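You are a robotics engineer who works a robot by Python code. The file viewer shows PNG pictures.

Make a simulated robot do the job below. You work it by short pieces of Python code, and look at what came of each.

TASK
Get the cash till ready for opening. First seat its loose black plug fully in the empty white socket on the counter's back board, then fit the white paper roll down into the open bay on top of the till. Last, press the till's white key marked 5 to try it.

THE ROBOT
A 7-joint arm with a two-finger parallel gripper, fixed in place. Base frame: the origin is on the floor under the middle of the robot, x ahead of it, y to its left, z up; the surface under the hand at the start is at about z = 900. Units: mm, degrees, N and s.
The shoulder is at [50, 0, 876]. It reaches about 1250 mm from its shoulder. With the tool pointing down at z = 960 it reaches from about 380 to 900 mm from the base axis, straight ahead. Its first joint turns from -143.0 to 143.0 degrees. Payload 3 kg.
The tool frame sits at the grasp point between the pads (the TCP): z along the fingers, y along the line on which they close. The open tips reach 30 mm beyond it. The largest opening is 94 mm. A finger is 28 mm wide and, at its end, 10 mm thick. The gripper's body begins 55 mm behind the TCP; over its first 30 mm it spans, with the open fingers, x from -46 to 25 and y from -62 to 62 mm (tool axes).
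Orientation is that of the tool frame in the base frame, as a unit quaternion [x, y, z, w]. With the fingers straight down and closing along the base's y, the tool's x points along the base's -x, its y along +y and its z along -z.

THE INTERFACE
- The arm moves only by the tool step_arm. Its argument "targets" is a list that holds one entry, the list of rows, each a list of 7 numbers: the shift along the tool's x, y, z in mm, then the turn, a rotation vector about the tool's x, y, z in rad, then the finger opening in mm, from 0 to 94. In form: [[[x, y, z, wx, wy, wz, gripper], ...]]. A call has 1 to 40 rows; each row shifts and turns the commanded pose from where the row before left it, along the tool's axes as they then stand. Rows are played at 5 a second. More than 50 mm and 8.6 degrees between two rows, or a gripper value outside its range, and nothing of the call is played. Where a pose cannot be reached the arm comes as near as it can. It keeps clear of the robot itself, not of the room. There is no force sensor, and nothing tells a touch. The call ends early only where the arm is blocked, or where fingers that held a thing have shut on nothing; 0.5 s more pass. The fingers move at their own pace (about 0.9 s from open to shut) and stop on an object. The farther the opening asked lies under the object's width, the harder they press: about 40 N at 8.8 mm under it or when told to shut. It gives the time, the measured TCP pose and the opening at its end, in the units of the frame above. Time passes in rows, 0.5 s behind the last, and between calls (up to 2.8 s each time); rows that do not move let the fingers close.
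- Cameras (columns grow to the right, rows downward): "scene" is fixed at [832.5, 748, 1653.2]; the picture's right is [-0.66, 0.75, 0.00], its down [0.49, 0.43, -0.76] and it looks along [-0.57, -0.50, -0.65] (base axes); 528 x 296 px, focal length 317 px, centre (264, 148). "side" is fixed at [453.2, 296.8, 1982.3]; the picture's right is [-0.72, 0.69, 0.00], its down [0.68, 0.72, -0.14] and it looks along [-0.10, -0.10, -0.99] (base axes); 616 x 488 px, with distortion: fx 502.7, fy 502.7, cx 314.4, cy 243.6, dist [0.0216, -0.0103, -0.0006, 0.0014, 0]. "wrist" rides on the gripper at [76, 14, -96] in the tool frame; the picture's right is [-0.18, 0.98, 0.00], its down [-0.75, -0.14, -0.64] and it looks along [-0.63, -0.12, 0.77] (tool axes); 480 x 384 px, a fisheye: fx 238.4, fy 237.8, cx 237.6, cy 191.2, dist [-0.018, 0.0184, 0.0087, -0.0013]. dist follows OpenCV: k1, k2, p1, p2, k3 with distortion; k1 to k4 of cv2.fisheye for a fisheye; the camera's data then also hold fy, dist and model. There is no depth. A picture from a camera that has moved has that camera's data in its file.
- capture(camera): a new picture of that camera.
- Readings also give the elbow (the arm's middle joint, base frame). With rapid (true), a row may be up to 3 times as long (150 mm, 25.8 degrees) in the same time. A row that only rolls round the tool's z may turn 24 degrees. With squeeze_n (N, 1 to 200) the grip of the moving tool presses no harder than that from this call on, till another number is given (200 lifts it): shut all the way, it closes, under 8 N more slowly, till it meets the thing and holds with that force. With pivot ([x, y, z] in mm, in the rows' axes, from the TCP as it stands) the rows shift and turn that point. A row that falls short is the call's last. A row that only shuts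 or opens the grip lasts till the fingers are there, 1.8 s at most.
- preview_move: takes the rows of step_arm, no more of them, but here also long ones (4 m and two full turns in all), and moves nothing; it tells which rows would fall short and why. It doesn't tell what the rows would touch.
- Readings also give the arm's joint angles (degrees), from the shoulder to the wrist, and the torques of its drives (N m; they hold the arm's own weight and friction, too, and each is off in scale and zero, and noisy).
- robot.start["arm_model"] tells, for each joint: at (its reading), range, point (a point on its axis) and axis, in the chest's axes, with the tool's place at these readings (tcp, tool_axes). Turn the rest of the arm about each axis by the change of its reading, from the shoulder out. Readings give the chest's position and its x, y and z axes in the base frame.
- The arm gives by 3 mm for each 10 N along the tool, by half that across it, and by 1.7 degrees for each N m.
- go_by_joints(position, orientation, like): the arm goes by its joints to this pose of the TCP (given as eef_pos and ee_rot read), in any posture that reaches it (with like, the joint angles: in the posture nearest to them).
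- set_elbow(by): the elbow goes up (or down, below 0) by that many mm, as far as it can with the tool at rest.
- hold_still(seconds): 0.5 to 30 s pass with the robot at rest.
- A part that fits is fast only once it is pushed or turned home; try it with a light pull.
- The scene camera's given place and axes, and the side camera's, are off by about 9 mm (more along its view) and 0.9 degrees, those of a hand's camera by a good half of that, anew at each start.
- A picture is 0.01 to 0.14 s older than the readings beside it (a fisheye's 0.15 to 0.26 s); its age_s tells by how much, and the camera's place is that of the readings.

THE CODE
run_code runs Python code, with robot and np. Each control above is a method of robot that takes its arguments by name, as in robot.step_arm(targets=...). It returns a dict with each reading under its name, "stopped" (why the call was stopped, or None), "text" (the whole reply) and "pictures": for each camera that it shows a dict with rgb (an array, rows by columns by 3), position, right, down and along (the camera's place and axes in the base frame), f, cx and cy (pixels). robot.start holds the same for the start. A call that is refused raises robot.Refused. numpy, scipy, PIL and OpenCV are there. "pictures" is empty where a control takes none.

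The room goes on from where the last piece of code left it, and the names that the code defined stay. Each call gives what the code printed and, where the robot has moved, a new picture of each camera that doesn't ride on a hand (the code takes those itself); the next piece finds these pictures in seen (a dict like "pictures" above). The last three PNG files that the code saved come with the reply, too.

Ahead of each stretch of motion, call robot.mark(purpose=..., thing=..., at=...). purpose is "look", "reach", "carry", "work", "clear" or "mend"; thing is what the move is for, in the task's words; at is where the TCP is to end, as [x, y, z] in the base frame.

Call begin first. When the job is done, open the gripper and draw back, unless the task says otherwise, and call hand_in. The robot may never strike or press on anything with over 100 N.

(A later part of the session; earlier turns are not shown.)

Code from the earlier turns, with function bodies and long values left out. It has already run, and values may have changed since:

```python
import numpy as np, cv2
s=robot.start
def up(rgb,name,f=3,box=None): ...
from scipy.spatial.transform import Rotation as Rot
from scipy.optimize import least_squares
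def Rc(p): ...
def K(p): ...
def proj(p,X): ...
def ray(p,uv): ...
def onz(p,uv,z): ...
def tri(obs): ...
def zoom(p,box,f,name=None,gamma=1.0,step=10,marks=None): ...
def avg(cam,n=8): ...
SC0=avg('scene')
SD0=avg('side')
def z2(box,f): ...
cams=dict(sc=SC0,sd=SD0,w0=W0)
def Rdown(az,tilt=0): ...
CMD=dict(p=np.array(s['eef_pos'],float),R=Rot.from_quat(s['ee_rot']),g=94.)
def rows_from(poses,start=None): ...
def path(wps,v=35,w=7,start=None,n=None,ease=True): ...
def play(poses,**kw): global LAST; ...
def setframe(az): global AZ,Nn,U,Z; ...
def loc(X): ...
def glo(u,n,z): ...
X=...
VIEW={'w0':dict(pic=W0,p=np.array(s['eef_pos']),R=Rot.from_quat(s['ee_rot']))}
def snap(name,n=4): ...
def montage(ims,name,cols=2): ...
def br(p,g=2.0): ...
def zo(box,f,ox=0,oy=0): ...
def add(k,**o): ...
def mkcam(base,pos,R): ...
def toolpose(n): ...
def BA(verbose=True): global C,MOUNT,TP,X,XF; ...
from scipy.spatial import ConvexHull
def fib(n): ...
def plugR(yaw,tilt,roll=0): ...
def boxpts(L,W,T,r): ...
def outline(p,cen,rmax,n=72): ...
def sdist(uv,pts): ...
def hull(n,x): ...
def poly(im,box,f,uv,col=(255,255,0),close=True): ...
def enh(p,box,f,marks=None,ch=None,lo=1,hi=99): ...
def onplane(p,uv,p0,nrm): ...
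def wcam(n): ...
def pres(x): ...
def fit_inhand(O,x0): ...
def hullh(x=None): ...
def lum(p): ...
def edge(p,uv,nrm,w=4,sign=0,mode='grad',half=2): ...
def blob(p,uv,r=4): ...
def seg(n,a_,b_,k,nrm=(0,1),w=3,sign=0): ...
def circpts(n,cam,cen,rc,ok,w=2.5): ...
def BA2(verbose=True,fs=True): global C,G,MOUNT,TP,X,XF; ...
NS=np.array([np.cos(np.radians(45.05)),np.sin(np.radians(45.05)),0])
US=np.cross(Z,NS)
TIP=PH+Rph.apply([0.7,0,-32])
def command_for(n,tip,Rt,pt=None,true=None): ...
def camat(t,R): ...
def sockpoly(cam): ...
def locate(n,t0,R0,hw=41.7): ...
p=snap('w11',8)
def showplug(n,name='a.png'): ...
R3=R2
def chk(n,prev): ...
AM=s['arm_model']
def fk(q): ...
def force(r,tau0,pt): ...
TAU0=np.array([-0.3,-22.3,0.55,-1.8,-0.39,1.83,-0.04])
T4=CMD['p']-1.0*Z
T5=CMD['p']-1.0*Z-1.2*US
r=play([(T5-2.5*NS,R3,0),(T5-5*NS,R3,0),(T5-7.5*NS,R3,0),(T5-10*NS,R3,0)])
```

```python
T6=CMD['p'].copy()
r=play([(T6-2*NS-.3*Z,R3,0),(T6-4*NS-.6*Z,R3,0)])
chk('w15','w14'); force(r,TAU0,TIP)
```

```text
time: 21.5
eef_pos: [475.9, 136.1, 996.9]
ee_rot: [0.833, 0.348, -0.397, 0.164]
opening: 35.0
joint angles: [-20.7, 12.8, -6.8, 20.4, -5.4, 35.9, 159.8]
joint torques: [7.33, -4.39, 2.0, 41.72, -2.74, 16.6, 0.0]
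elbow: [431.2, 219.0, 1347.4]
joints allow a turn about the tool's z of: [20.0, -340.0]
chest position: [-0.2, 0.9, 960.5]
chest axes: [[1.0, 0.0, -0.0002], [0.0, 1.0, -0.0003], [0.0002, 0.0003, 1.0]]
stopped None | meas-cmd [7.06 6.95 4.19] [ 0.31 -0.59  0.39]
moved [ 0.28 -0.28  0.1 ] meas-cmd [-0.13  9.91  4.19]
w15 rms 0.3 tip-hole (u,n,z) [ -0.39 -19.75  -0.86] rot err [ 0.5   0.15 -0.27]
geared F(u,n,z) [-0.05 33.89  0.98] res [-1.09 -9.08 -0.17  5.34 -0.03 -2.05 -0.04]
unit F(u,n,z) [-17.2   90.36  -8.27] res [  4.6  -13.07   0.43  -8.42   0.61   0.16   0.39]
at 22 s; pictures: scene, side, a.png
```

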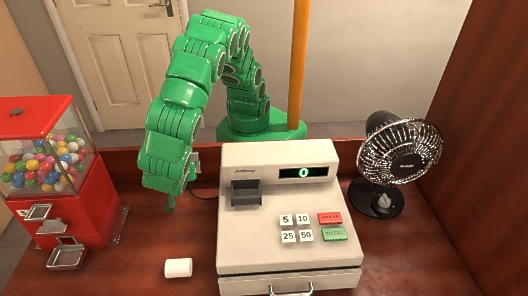

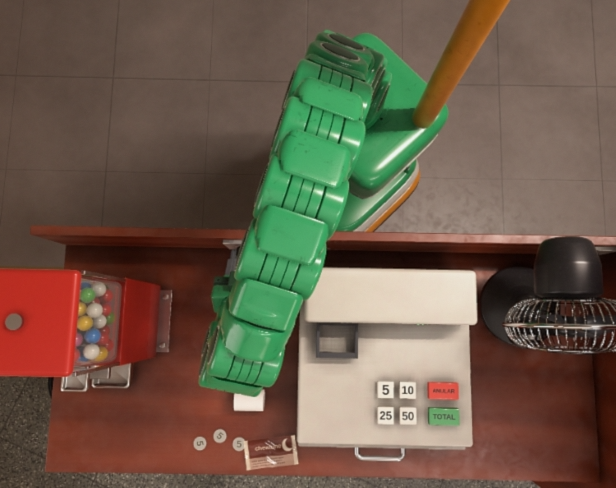

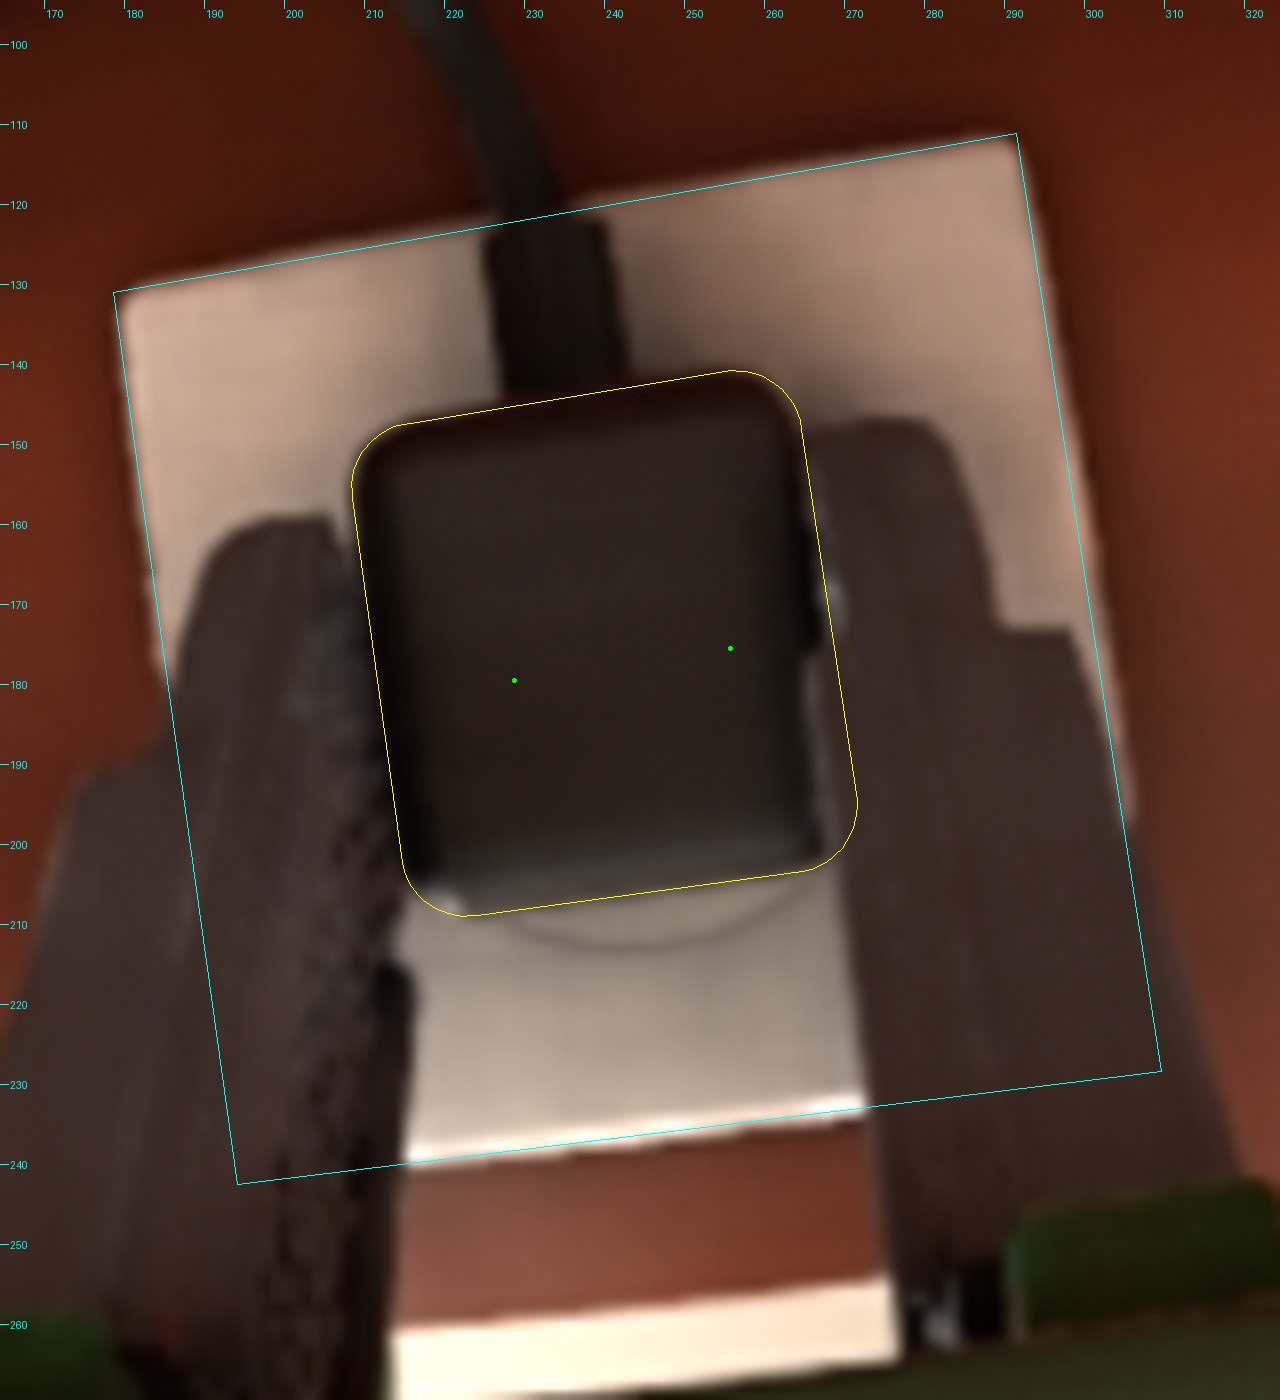

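```python
T7=CMD['p'].copy(); Tn=T7+9.3*NS+.9*US+1.5*Z
robot.mark(purpose='work',thing='black plug',at=[float(x) for x in Tn+1.3*NS])
r=play([((T7+Tn)/2,R3,0),(Tn,R3,0),(Tn+1.3*NS,R3,0)])
chk('w16','w15'); force(r,TAU0,TIP)
```

```text
time: 22.4
eef_pos: [476.1, 136.4, 996.5]
ee_rot: [0.831, 0.347, -0.401, 0.166]
opening: 35.0
joint angles: [-20.7, 13.0, -7.0, 20.2, -5.4, 36.1, 159.8]
joint torques: [-2.03, -20.8, 0.1, -8.5, 0.97, -2.55, 0.15]
elbow: [432.0, 221.9, 1341.4]
joints allow a turn about the tool's z of: [20.0, -340.0]
chest position: [-0.4, 0.7, 960.5]
chest axes: [[1.0, 0.0, 0.0], [0.0, 1.0, 0.0], [0.0, 0.0, 1.0]]
stopped None | meas-cmd [ 0.41 -0.89  2.29] [-0.12 -0.21  0.39]
moved [ 0.07  0.35 -0.4 ] meas-cmd [-0.91 -0.34  2.29]
w16 rms 0.3 tip-hole (u,n,z) [ -0.42 -19.72  -0.78] rot err [0.72 0.11 0.12]
geared F(u,n,z) [-1.77 -5.31  4.  ] res [ 0.16  1.45  0.66 -1.01  0.01  0.4  -0.15]
unit F(u,n,z) [  2.43 -14.72  10.81] res [-0.37  0.87  0.5   0.55 -0.02  0.12 -0.25]
at 22 s; pictures: scene, side, a.png
```

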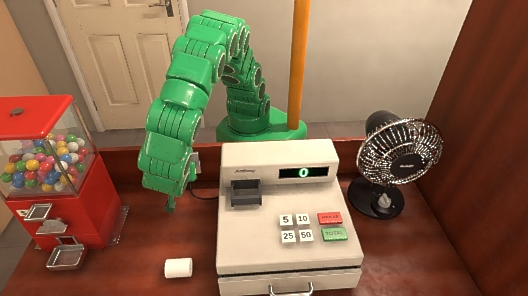

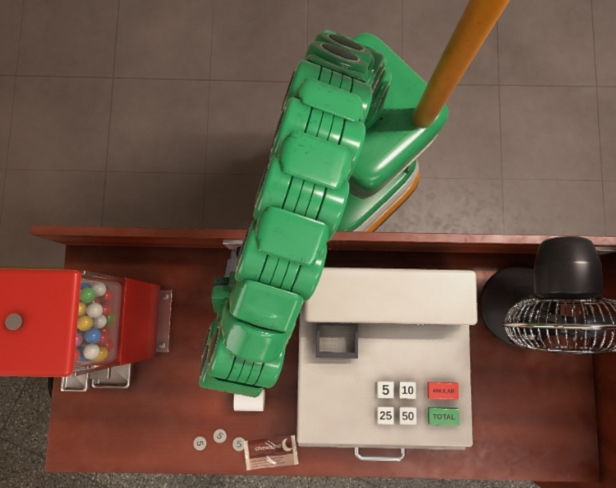

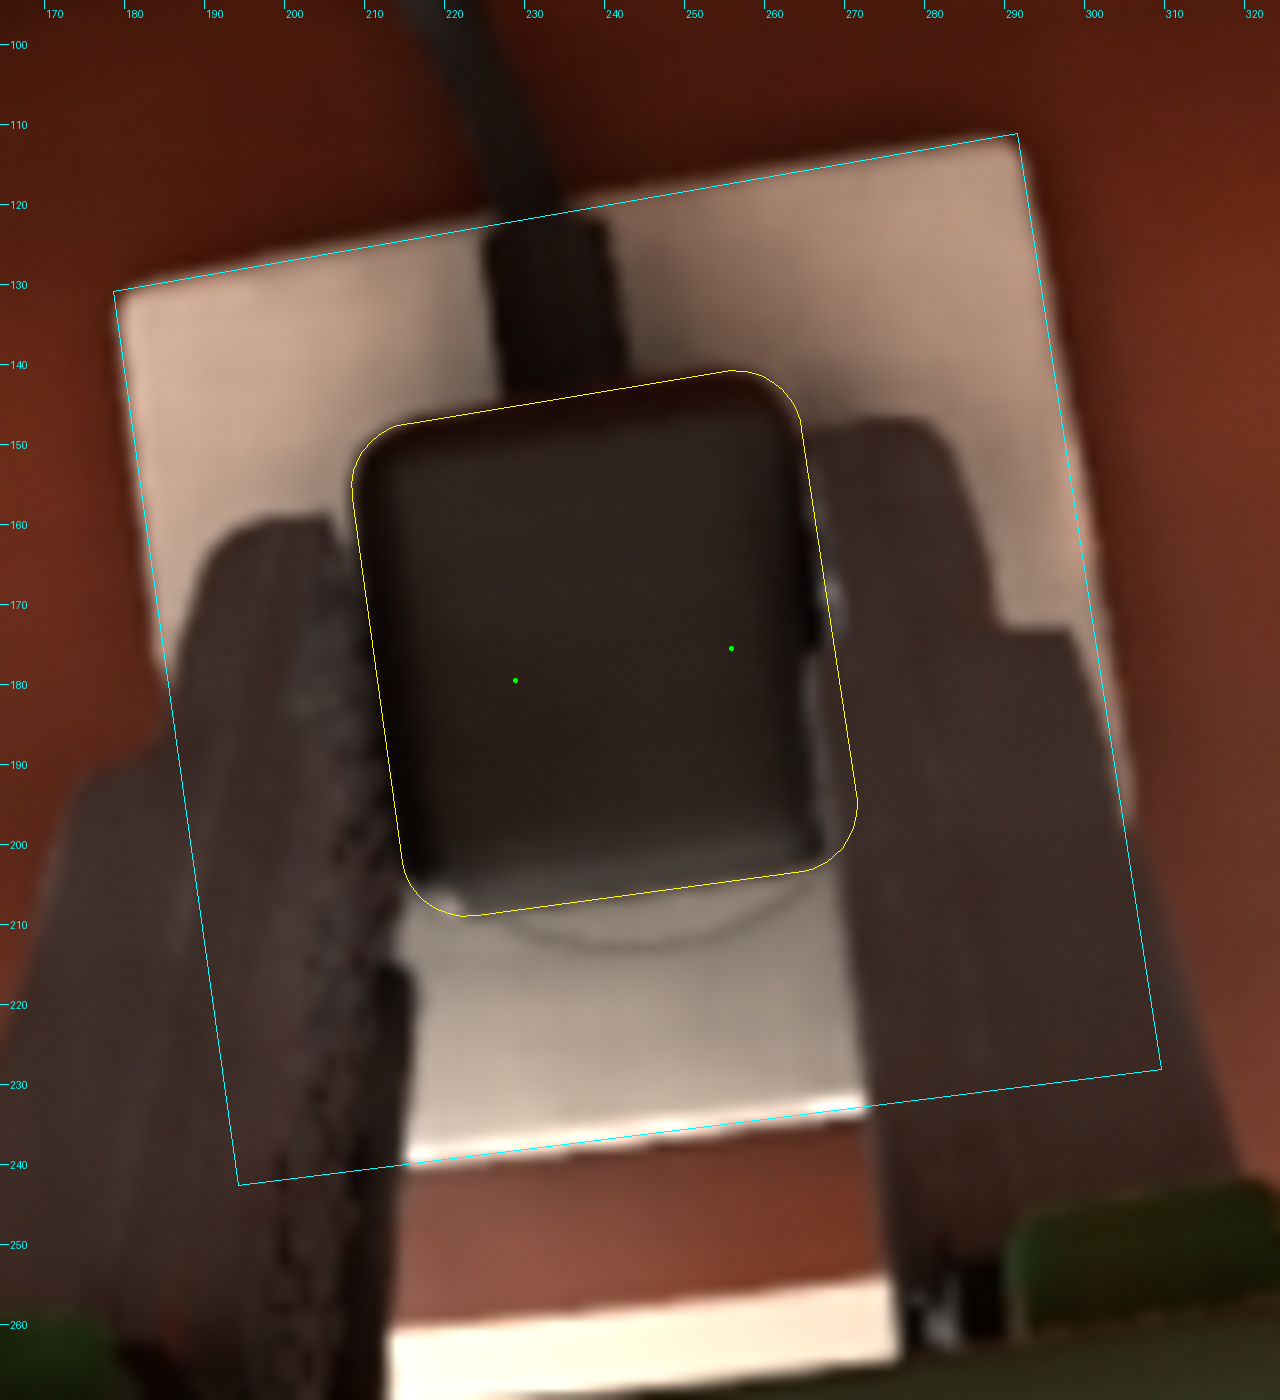

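```python
montage([zoom(br(cams['w1'],1.5),(158,28,254,118),10,step=5),zoom(br(cams['w2'],1.5),(0,125,90,220),10,step=5),zoom(br(SD0,1.5),(311,315,363,363),18,step=5),zoom(br(SC0,1.5),(225,172,267,212),22,step=5)],'a.png')
montage([zoom(cams['w1'],(320,2,378,56),12,step=5),zoom(SD0,(228,380,270,420),16,step=5),zoom(SC0,(158,248,198,288),16,step=5)],'b.png',3)
```

```text
at 22 s; pictures: a.png
```

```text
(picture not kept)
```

```python
e1=zo((158,28),10); e2=zo((0,125),10,960); e3=zo((311,315),18,0,950); e4=zo((225,172),22,960,950)
zr=1047.1
print('front inner R',loc(onz(C['w1'],e1(230,200),zr)),loc(onz(C['sd'],e3(792,1632),zr)))
print('front inner L',loc(onz(C['w1'],e1(838,374),zr)),loc(onz(C['w2'],e2(1152,272),zr)),loc(onz(C['sd'],e3(152,1615),zr)), loc(tri([(C['w1'],e1(838,374)),(C['w2'],e2(1152,272))])[0]))
print('back inner R bottom',loc(onz(C['w2'],e2(1268,658),1018.6)),loc(onz(C['w1'],e1(178,560),1018.6)),loc(onz(C['sc'],e4(1685,1305),1018.6)))
print('back inner top',loc(onz(C['w2'],e2(1300,830),zr)),loc(onz(C['sd'],e3(500,1135),zr)))
def cylpts(L,r,k=72):
    t=np.linspace(0,2*np.pi,k,endpoint=False); return np.array([[r*np.cos(a_),y,r*np.sin(a_)] for y in(-L/2,L/2) for a_ in t])
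def cylw(x): return Rot.from_euler('Z',AZ+x[3],degrees=True).apply(cylpts(x[4],x[5]))+glo(*x[:3])
def hull2(uv): return uv[ConvexHull(uv).vertices]
def snapedges(pic,uv,k=50,w=3,sign=-1,ok=lambda q:True):
    h=hull2(uv); h=np.r_[h,h[:1]]; d=np.r_[0,np.cumsum(np.linalg.norm(np.diff(h,axis=0),axis=1))]; out=[]
    for t in np.linspace(0,d[-1],k,endpoint=False):
        i=np.searchsorted(d,t,side='right')-1; tg=(h[i+1]-h[i])/(d[i+1]-d[i]); q=h[i]+tg*(t-d[i])
        if ok(q): out.append(edge(pic,q,(tg[1],-tg[0]),w,sign,half=.5))
    return np.array(out)
RX=np.array([-234.5,698,919,0,57,21.]); RV=['w1','sd','sc']
def fitroll():
    global RX,RO
    for it in range(3):
        RO={n:snapedges(cams[n],proj(C[n],cylw(RX)),w=3 if it==0 else 1.5) for n in RV}
        f=lambda x: np.concatenate([sdist(proj(C[n],cylw(x))+x[7+2*i:9+2*i],RO[n])-x[6] for i,n in enumerate(RV)]+[x[7:],[x[6]*5]])
        sol=least_squares(f,np.r_[RX,0,np.zeros(2*len(RV))],loss='soft_l1',f_scale=.4); RX=sol.x[:6]
    print(sol.x,np.sqrt((sol.fun**2).mean()))
fitroll()
bb={'w1':((320,2,378,56),12),'sd':((228,380,270,420),16),'sc':((158,248,198,288),16)}
montage([poly(zoom(cams[n],*bb[n],step=5,marks=RO[n]),*bb[n],hull2(proj(C[n],cylw(RX)))) for n in RV],'b.png',2)
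```

```text
front inner R [ -31.53  591.3  1047.1 ] [ -31.04  593.2  1047.1 ]
front inner L [ -95.9   591.69 1047.1 ] [ -94.82  591.78 1047.1 ] [ -95.41  592.35 1047.1 ] [ -95.86  591.87 1047.8 ]
back inner R bottom [ -32.13  543.81 1018.6 ] [ -31.06  543.06 1018.6 ] [ -31.66  542.98 1018.6 ]
back inner top [ -66.35  543.3  1047.1 ] [ -60.64  544.27 1047.1 ]
[-234.03  697.92  919.92   -0.24   57.2    21.18   -0.01   -0.27    0.     -0.22    0.07   -0.09   -0.01] 0.17027692726369884
at 22 s; pictures: b.png
```

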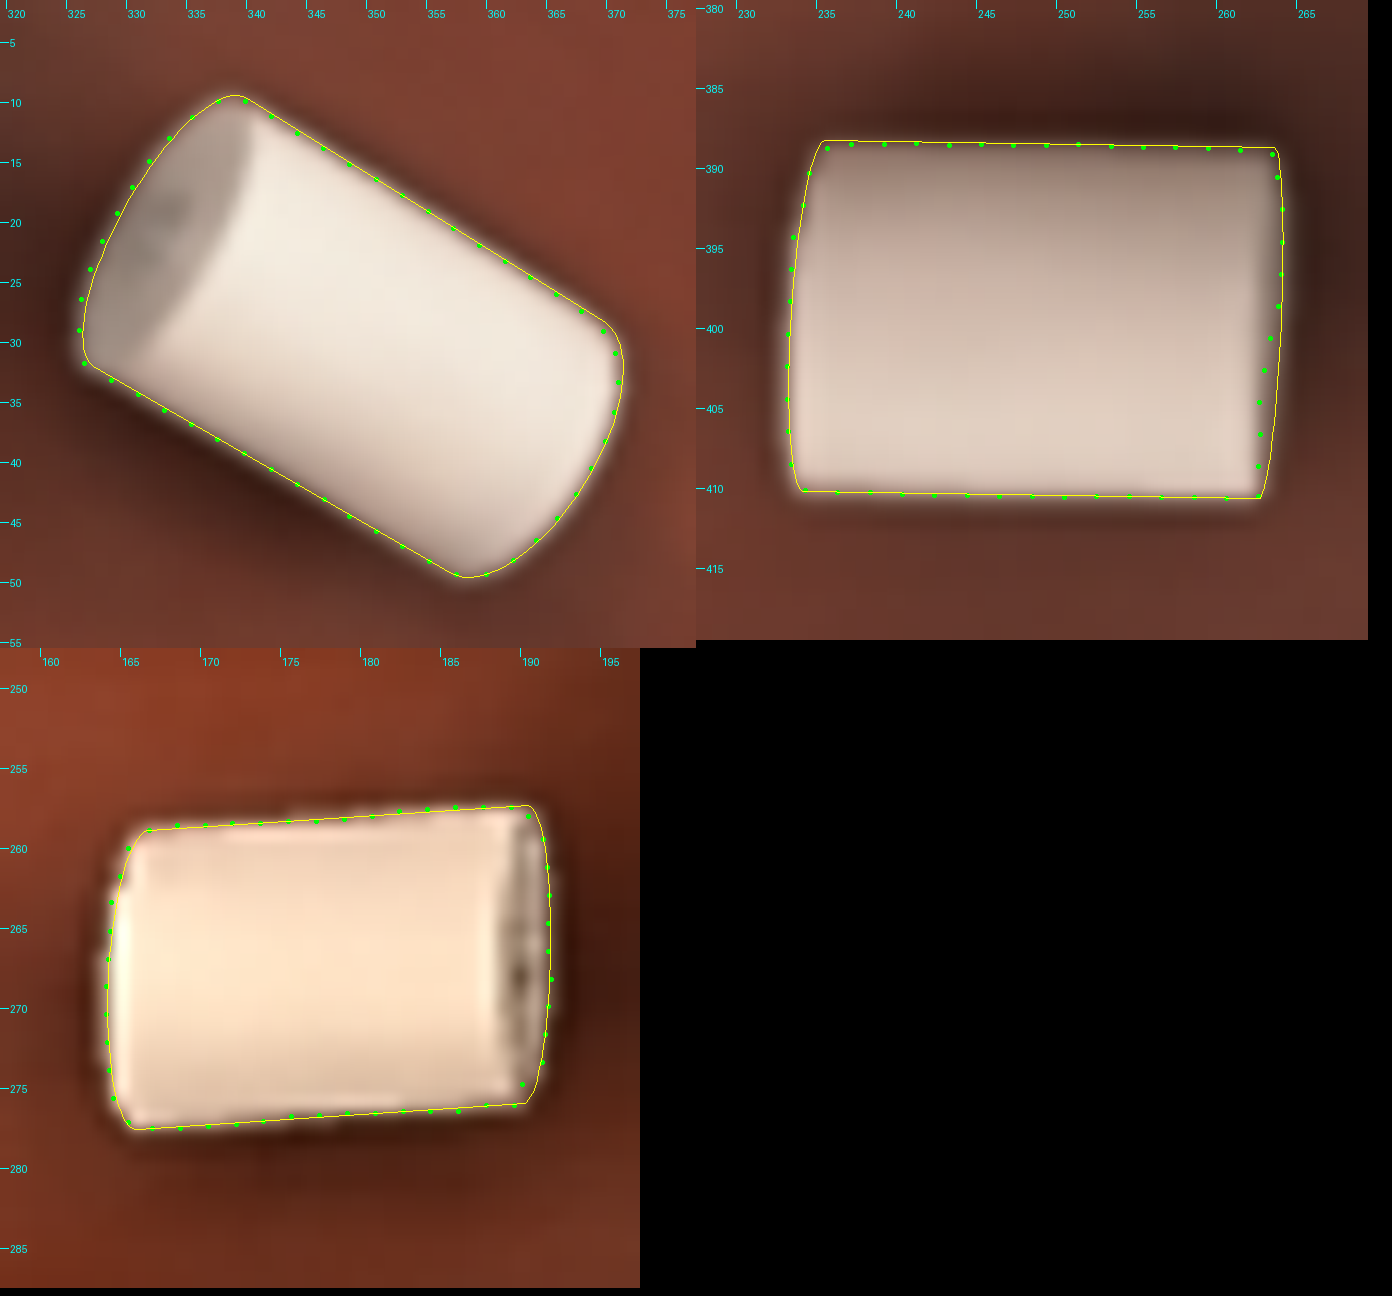

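```python
RC=np.array([0,0,39.7]); Rr=Rdown(45.05); Tr=glo(*RX[:3])-Rr.apply(RC)
BAY=glo(-63.4,567.6,1018.6+21.2); Tb=BAY-Rr.apply(RC)
Tc=CMD['p']-1.0*NS+.5*Z
st=dict(p=Tc,R=R3,g=52.)
ps=[(Tc,R3,52.),(Tc,R3,52.)]+path([(Tc+32*NS+18*Z,Rdown(45.05,-46),56),(Tr+62*Z-45*NS,Rdown(45.05,-4),78),(Tr+45*Z,Rr,78)],v=35,w=7,start=st)
pv=robot.preview_move(targets=[rows_from(ps+[(Tr,Rr,78),(Tr+150*Z,Rr,78),(Tb+50*Z,Rr,78),(Tb,Rr,78),(Tb+50*Z,Rr,78),(X['k5']+60*Z,Rr,78),(X['k5']+20*Z,Rr,78)])])['text']; print(pv)
assert 'every row' in pv
robot.mark(purpose='clear',thing='black plug',at=[float(x) for x in ps[3][0]])
r=play(ps[:4])
snap('w17',4)
robot.mark(purpose='reach',thing='white paper roll',at=[float(x) for x in Tr])
r=play(ps[4:])
p=snap('w18',8); C['w18']=camat(*toolpose('w18'))
poly(zoom(p,(0,0,480,384),3,gamma=0.8,step=20),(0,0),3,hull2(proj(C['w18'],cylw(RX)))).save('a.png')
zoom(cams['w17'],(120,60,360,280),4,'b.png',.8,step=20)
```

```text
would fall short: row 19 (row 19: joint 7 at its end (1 is at the shoulder); short by 9.0 mm and 0.0 degrees; another posture of the arm reaches the last pose)
Traceback (most recent call last):
  File "code39", line 8, in <module>
    assert 'every row' in pv
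           ^^^^^^^^^^^^^^^^^
AssertionError
at 22 s; pictures: scene, side
```

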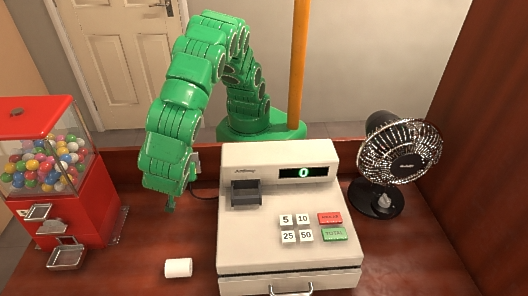

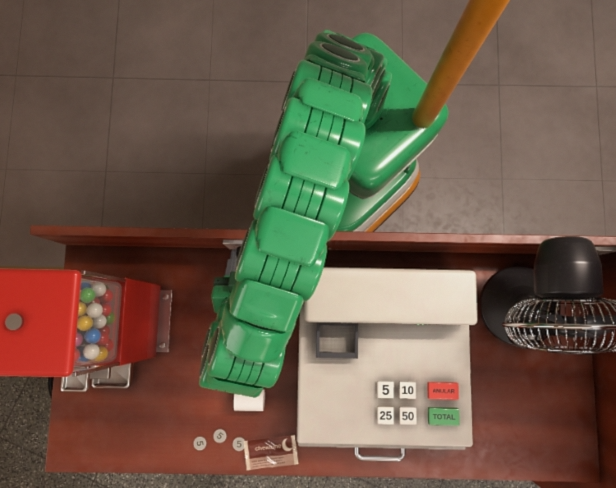

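```python
print(len(ps))
for tilt in (0,5,10):
  for azk in (45,60):
    Rr_=Rdown(45.05,tilt); Rk=Rdown(azk)
    print(tilt,azk,robot.preview_move(targets=[rows_from(ps+[(Tr,Rr_,78),(Tr+150*Z,Rr_,78),(Tb+50*Z,Rr_,78),(Tb,Rr_,78),(Tb+50*Z,Rr_,78),(X['k5']+60*Z,Rk,78),(X['k5']+20*Z,Rk,78)])])['text'])
print(robot.preview_move(targets=[rows_from(ps+[(Tr,Rr,78),(Tr+150*Z,Rr,78),(Tb+50*Z,Rdown(42),78),(Tb,Rdown(42),78)])])['text'])
```

```text
13
0 45 would fall short: row 19 (row 19: joint 7 at its end (1 is at the shoulder); short by 9.0 mm and 0.0 degrees; another posture of the arm reaches the last pose)
0 60 every row is in reach
5 45 would fall short: row 19 (row 19: joint 7 at its end (1 is at the shoulder); short by 7.0 mm and 0.0 degrees; another posture of the arm reaches the last pose)
5 60 every row is in reach
10 45 would fall short: row 19 (row 19: joint 7 at its end (1 is at the shoulder); short by 7.0 mm and 0.0 degrees; another posture of the arm reaches the last pose)
10 60 every row is in reach
every row is in reach
at 22 s; pictures: scene, side
```

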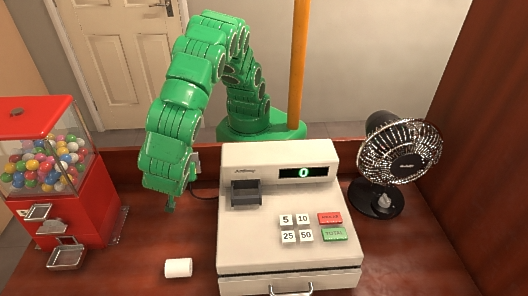

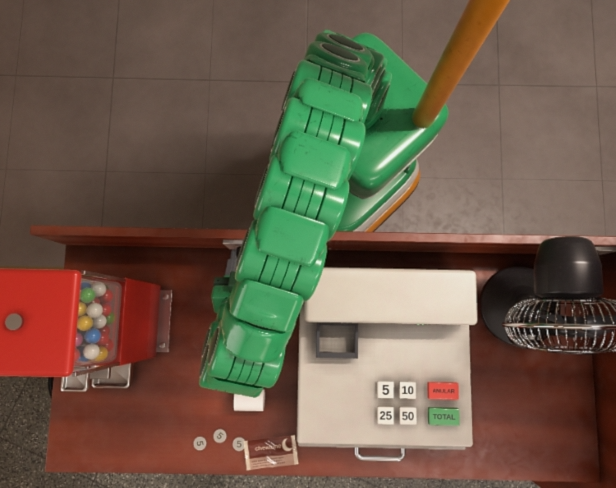

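```python
robot.mark(purpose='clear',thing='black plug',at=[float(x) for x in ps[3][0]])
r=play(ps[:4])
snap('w17',4)
robot.mark(purpose='reach',thing='white paper roll',at=[float(x) for x in Tr])
r=play(path([(Tr+62*Z-45*NS,Rdown(45.05,-4),78),(Tr+45*Z,Rr,78)],v=38,w=7.5))
p=snap('w18',8); C['w18']=camat(*toolpose('w18'))
poly(zoom(p,(0,0,480,384),3,gamma=0.8,step=20),(0,0),3,hull2(proj(C['w18'],cylw(RX)))).save('a.png')
zoom(cams['w17'],(120,60,360,280),4,'b.png',.8,step=20)
```

```text
time: 23.7
eef_pos: [493.0, 158.0, 1011.0]
ee_rot: [0.848, 0.35, -0.368, 0.152]
opening: 55.9
joint angles: [-20.8, 12.8, -6.7, 19.0, -4.2, 36.6, 160.2]
joint torques: [-0.14, -21.0, 0.53, -4.78, -0.49, 0.84, 0.08]
elbow: [428.6, 217.7, 1356.2]
joints allow a turn about the tool's z of: [20.0, -340.0]
chest position: [-0.3, 0.8, 960.5]
chest axes: [[1.0, 0.0, -0.0001], [0.0, 1.0, -0.0001], [0.0001, 0.0001, 1.0]]
stopped None | meas-cmd [-2.17  1.28 -1.04] [-0.27  0.19 -0.17]
time: 25.9
eef_pos: [658.0, 329.8, 1005.3]
ee_rot: [0.924, 0.382, -0.004, 0.001]
opening: 77.8
joint angles: [-24.1, 13.9, -3.5, 15.6, 5.3, 25.3, 162.6]
joint torques: [-0.09, -21.25, 0.28, -9.26, 0.31, 1.49, -0.01]
elbow: [447.2, 221.3, 1366.0]
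joints allow a turn about the tool's z of: [10.0, -340.0]
chest position: [-0.3, 0.8, 960.5]
chest axes: [[1.0, 0.0, -0.0001], [0.0, 1.0, -0.0001], [0.0001, 0.0001, 1.0]]
stopped None | meas-cmd [ 0.74 -1.67  0.68] [-0.28  0.38 -0.13]
at 26 s; pictures: scene, side, a.png, b.png
```

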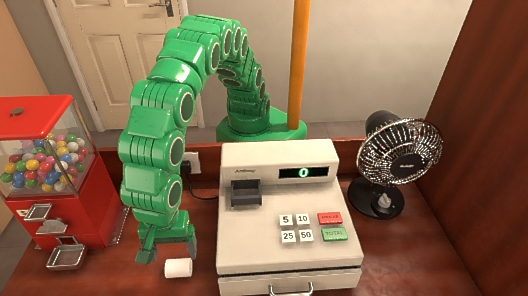

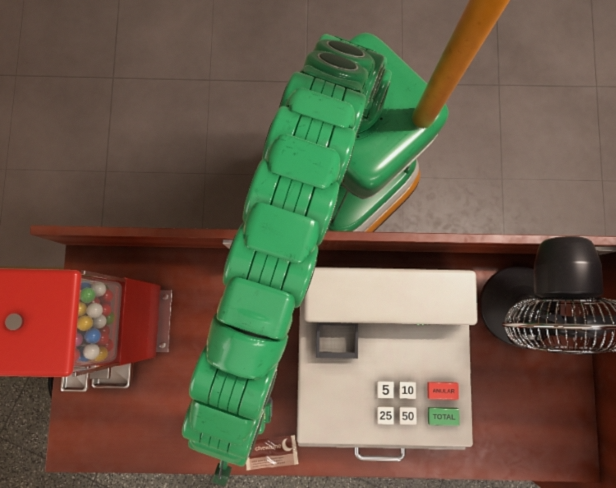

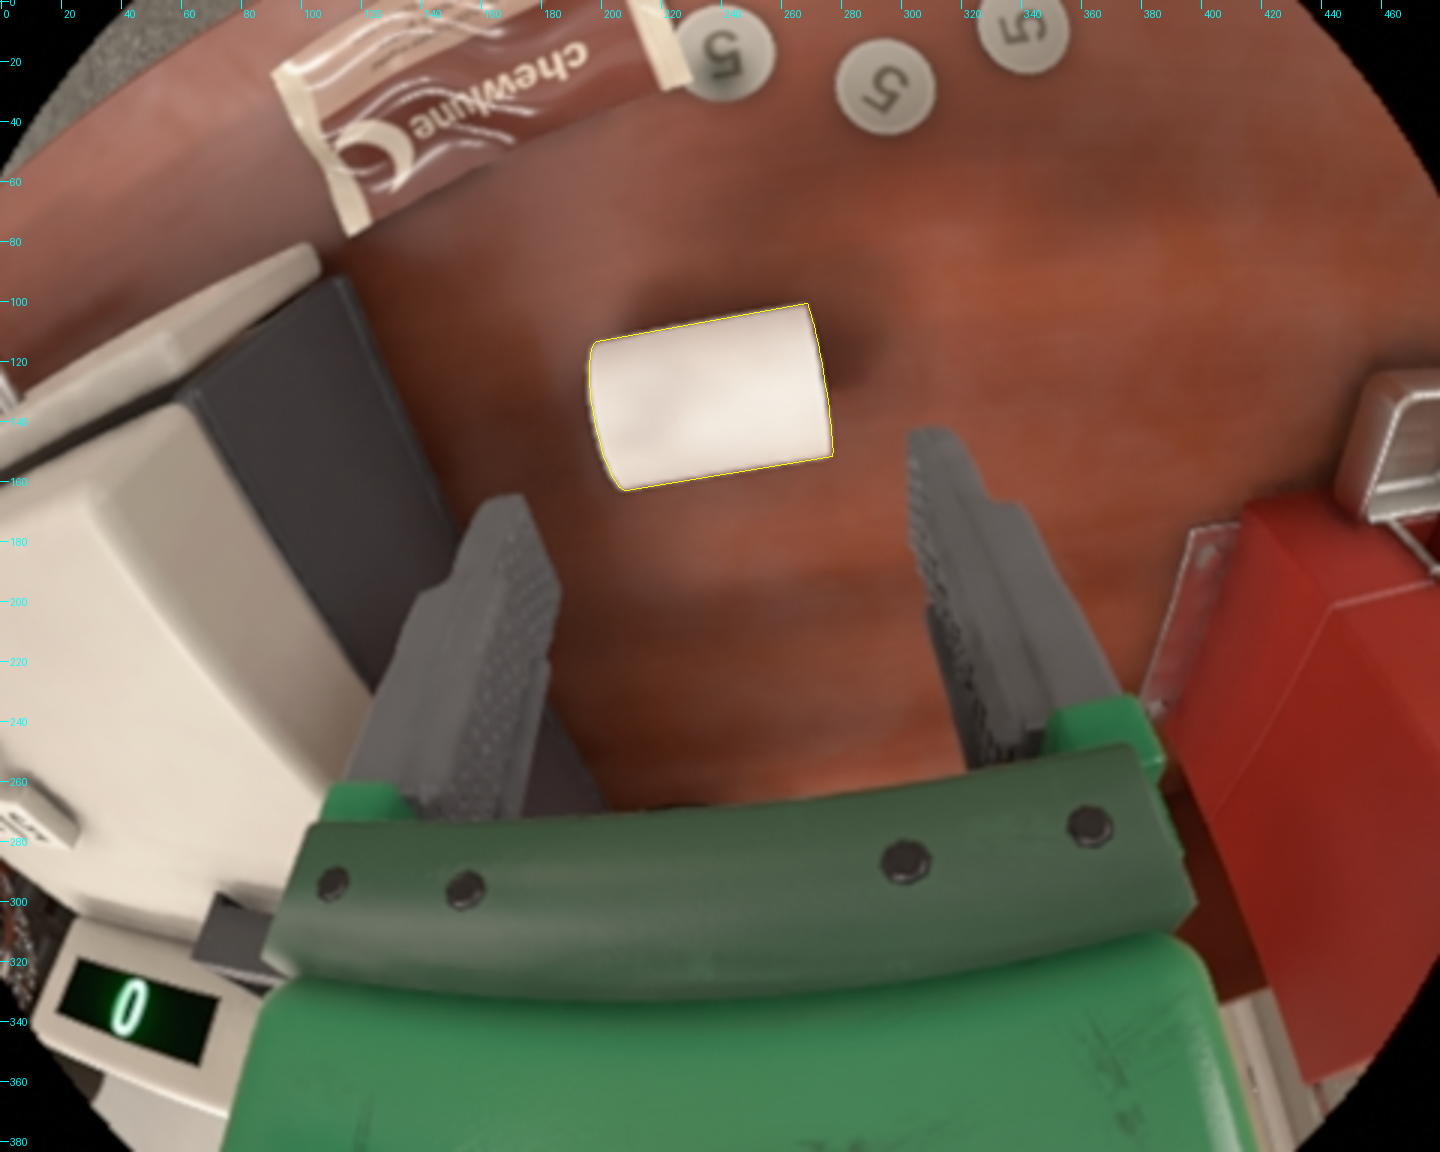

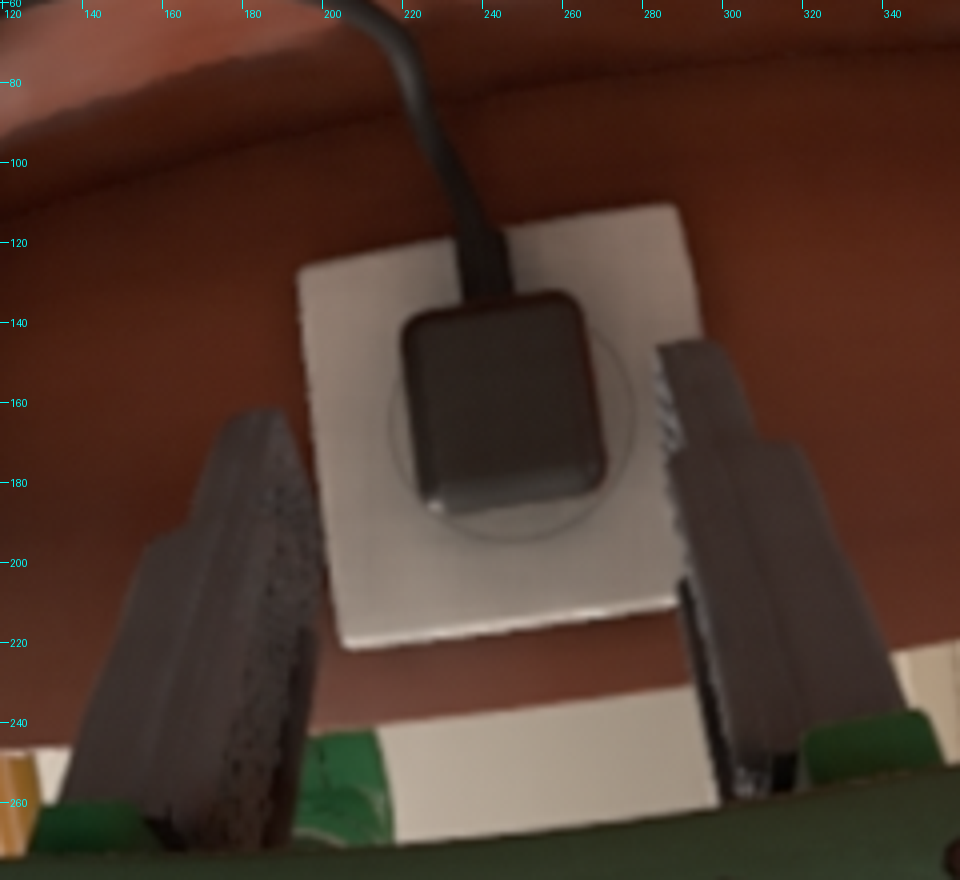

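```python
RV=['w1','sd','sc','w18']; fitroll()
def roll_in_tool(n,x0,ok=lambda q:True):
    x=np.r_[x0,0,0]; pts=lambda x: Rot.from_rotvec(np.radians([x[3],0,x[4]])).apply(cylpts(RX[4],RX[5]))+x[:3]
    for it in range(3):
        O=snapedges(cams[n],proj(C['tool'],pts(x)),k=80,w=4 if it==0 else 1.5,ok=ok)
        sol=least_squares(lambda x:np.r_[sdist(proj(C['tool'],pts(x)),O),x[3]*2],x,loss='soft_l1',f_scale=.4); x=sol.x
    print(n,'roll in tool',x,np.sqrt((sol.fun**2).mean())); return x,hull2(proj(C['tool'],pts(x)))
t,R_=toolpose('w18'); x0=R_.inv().apply(glo(*RX[:3])-t); print(x0)
xr,_=roll_in_tool('w18',x0)
Tr=CMD['p']+Rr.apply((xr[:3]+x0)/2-RC); print(loc(Tr))
robot.mark(purpose='reach',thing='white paper roll',at=[float(x) for x in Tr])
r=play(path([(Tr,Rr,70)],v=20)+[(Tr,Rr,70),(Tr,Rr,0.)],squeeze_n=25)
p=snap('w19',8); xr,h=roll_in_tool('w19',RC,ok=lambda q:q[1]<150 or 205<q[0]<275)
poly(zoom(p,(140,100,340,260),6,gamma=0.9,step=20),(140,100),6,h).save('a.png')
```

```text
[-233.7   697.91  919.59   -0.15   57.13   21.08    0.03   -0.03    0.11   -0.38    0.11   -0.25   -0.07   -0.15   -0.02] 0.17573549393347815
[ 1.12 -1.35 85.33]
w18 roll in tool [ 1.16 -1.49 85.32 -0.02 -0.19] 0.18146011012044957
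[-232.61  699.07  958.99]
time: 28.1
eef_pos: [656.0, 332.4, 959.1]
ee_rot: [0.924, 0.381, -0.002, 0.0]
opening: 56.8
joint angles: [-24.2, 14.5, -3.8, 16.9, 5.9, 23.1, 162.5]
joint torques: [0.06, -22.63, -0.09, -4.89, 0.18, -0.33, 0.0]
elbow: [452.9, 226.4, 1343.3]
joints allow a turn about the tool's z of: [10.0, -340.0]
chest position: [-0.3, 0.8, 960.5]
chest axes: [[1.0, 0.0, -0.0001], [0.0, 1.0, -0.0001], [0.0001, 0.0001, 1.0]]
stopped None | meas-cmd [-1.06 -0.88  0.11] [-0.09  0.21 -0.23]
w19 roll in tool [ 0.53 -0.2  39.19 -0.07 -0.23] 0.28298634994298516
at 28 s; pictures: scene, side, a.png
```

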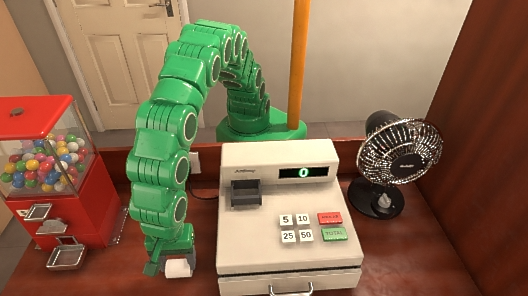

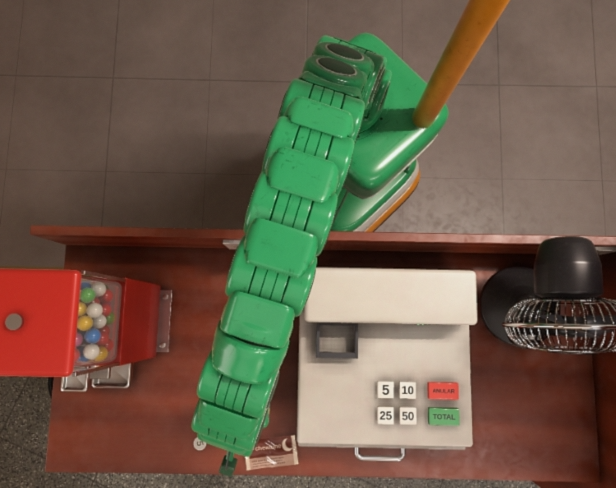

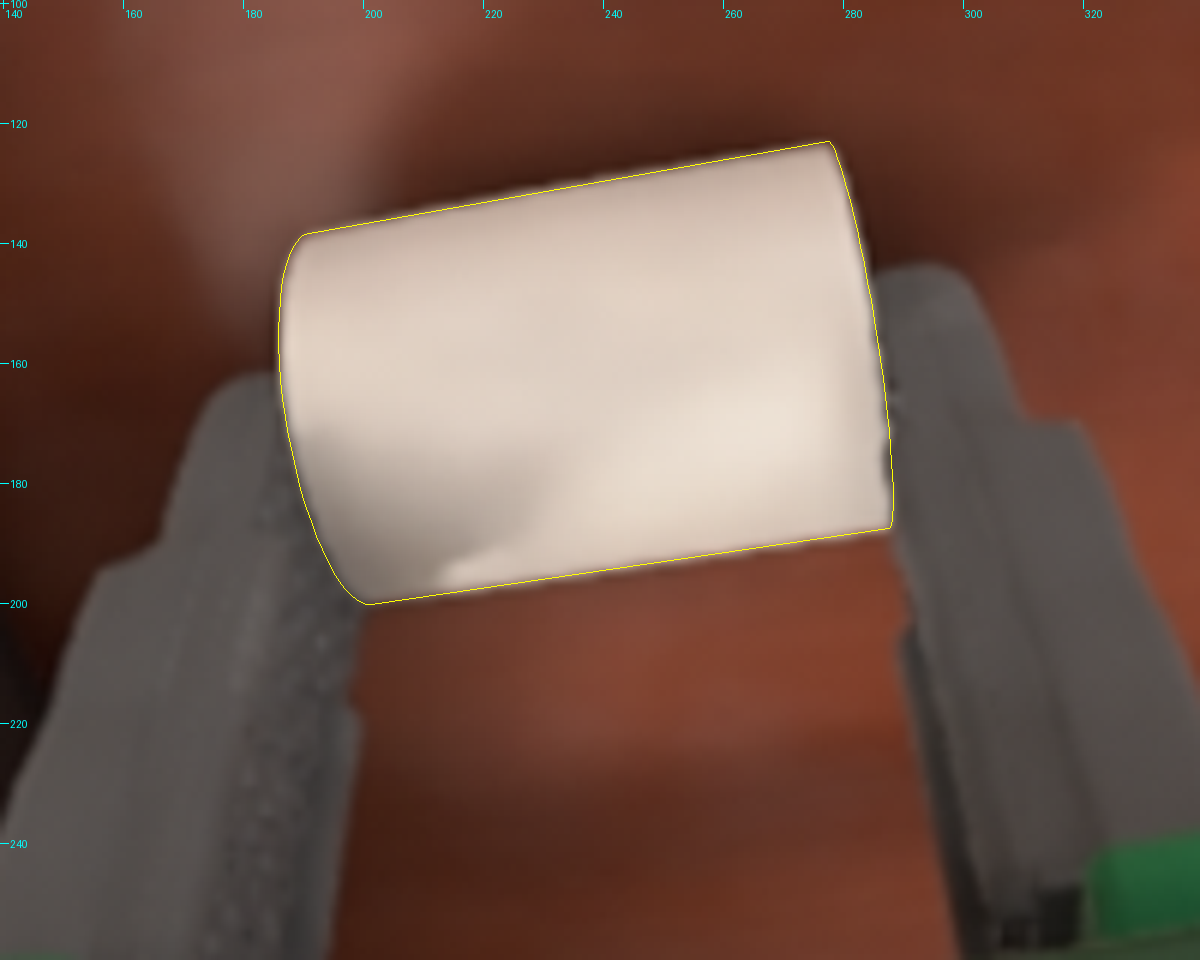

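```python
RH=xr[:3].copy(); Rb=Rdown(45.3); Tb=BAY-Rb.apply(RH)
ps=path([(glo(-230,692,1075),Rr,0),(glo(-165,635,1140),Rb,0),(Tb+41*Z,Rb,0)],v=36)
print([loc(q).round(0).tolist() for q,_,_ in ps])
pv=robot.preview_move(targets=[rows_from(ps+[(Tb,Rb,0)])])['text']; print(pv); assert 'every row' in pv
robot.mark(purpose='carry',thing='white paper roll',at=[float(x) for x in Tb])
r=play(ps)
p=snap('w20',8); C['w20']=camat(*toolpose('w20'))
im=poly(zoom(p,(0,0,480,384),3,gamma=0.9,step=20,marks=proj(C['w20'],[X[k] for k in('bayFR','bayFL','bayBR','bayBL','bayFLb','dTL','dBL','k5','k10','k25')])),(0,0),3,h); im.save('a.png')
```

```text
[[-233.0, 699.0, 973.0], [-233.0, 697.0, 999.0], [-233.0, 695.0, 1035.0], [-231.0, 693.0, 1066.0], [-224.0, 686.0, 1093.0], [-203.0, 668.0, 1120.0], [-176.0, 644.0, 1138.0], [-152.0, 624.0, 1140.0], [-125.0, 605.0, 1138.0], [-95.0, 586.0, 1133.0], [-74.0, 574.0, 1125.0], [-64.0, 567.0, 1120.0]]
every row is in reach
time: 30.9
eef_pos: [443.4, 357.3, 1121.2]
ee_rot: [0.923, 0.385, 0.0, 0.0]
opening: 56.8
joint angles: [-29.9, 4.6, -11.1, 21.8, 21.9, 26.3, 165.6]
joint torques: [-0.27, -18.42, 2.84, -5.13, 0.24, -0.44, 0.01]
elbow: [229.8, 225.9, 1467.4]
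joints allow a turn about the tool's z of: [10.0, -360.0]
chest position: [-0.4, 0.8, 960.5]
chest axes: [[1.0, 0.0, -0.0001], [0.0, 1.0, -0.0001], [0.0001, 0.0001, 1.0]]
stopped None | meas-cmd [-0.68 -1.03  1.21] [ 0.    0.   -0.02]
at 31 s; pictures: scene, side, a.png
```

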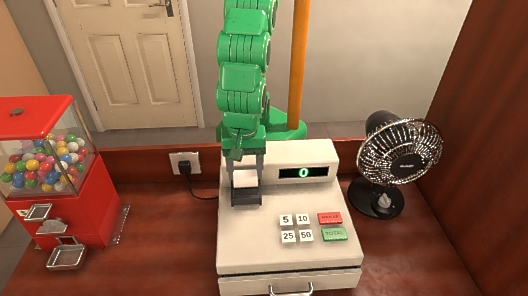

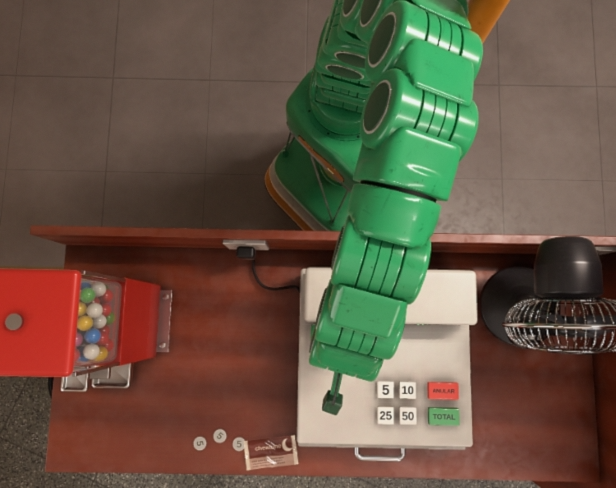

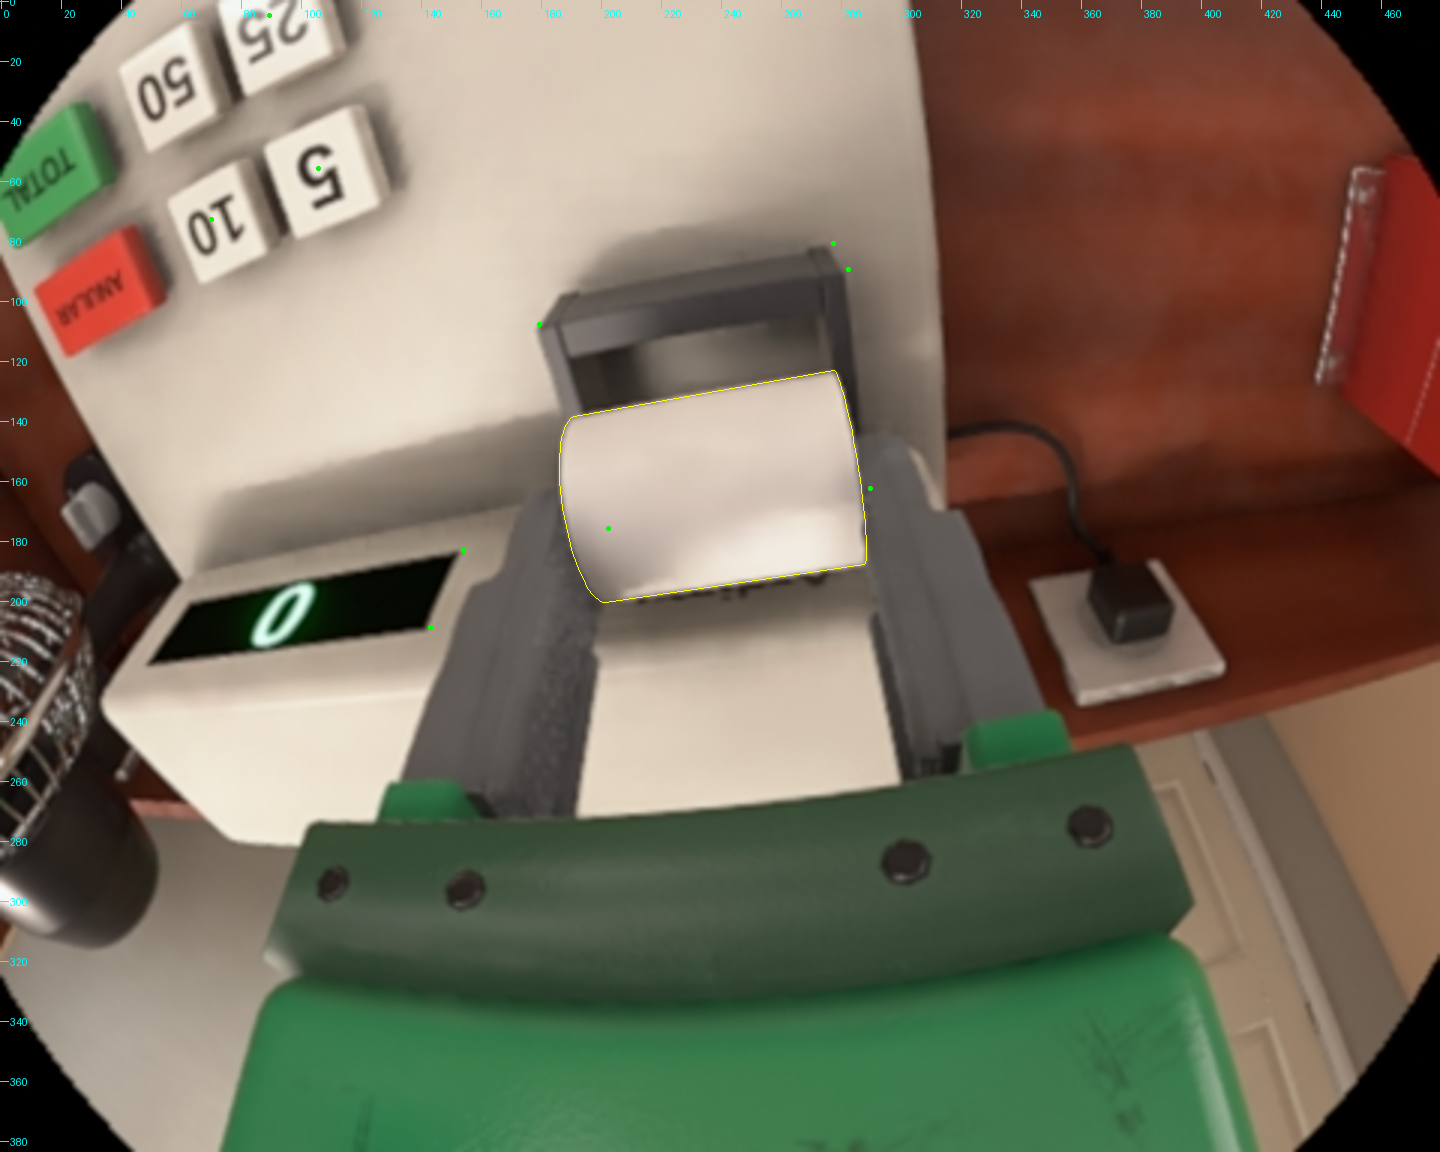

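```python
zoom(br(p,1.3),(165,70,305,150),11,'a.png',step=5)
montage([zoom(p,(35,0,145,100),8,step=10),zoom(p,(40,170,160,230),8,step=10),zoom(br(p,1.3),(335,175,415,240),10,step=5),zoom(br(VIEW['w20']['sd'],1.5),(215,230,275,275),15,step=5)],'b.png')
```

```text
at 31 s; pictures: a.png, b.png
```

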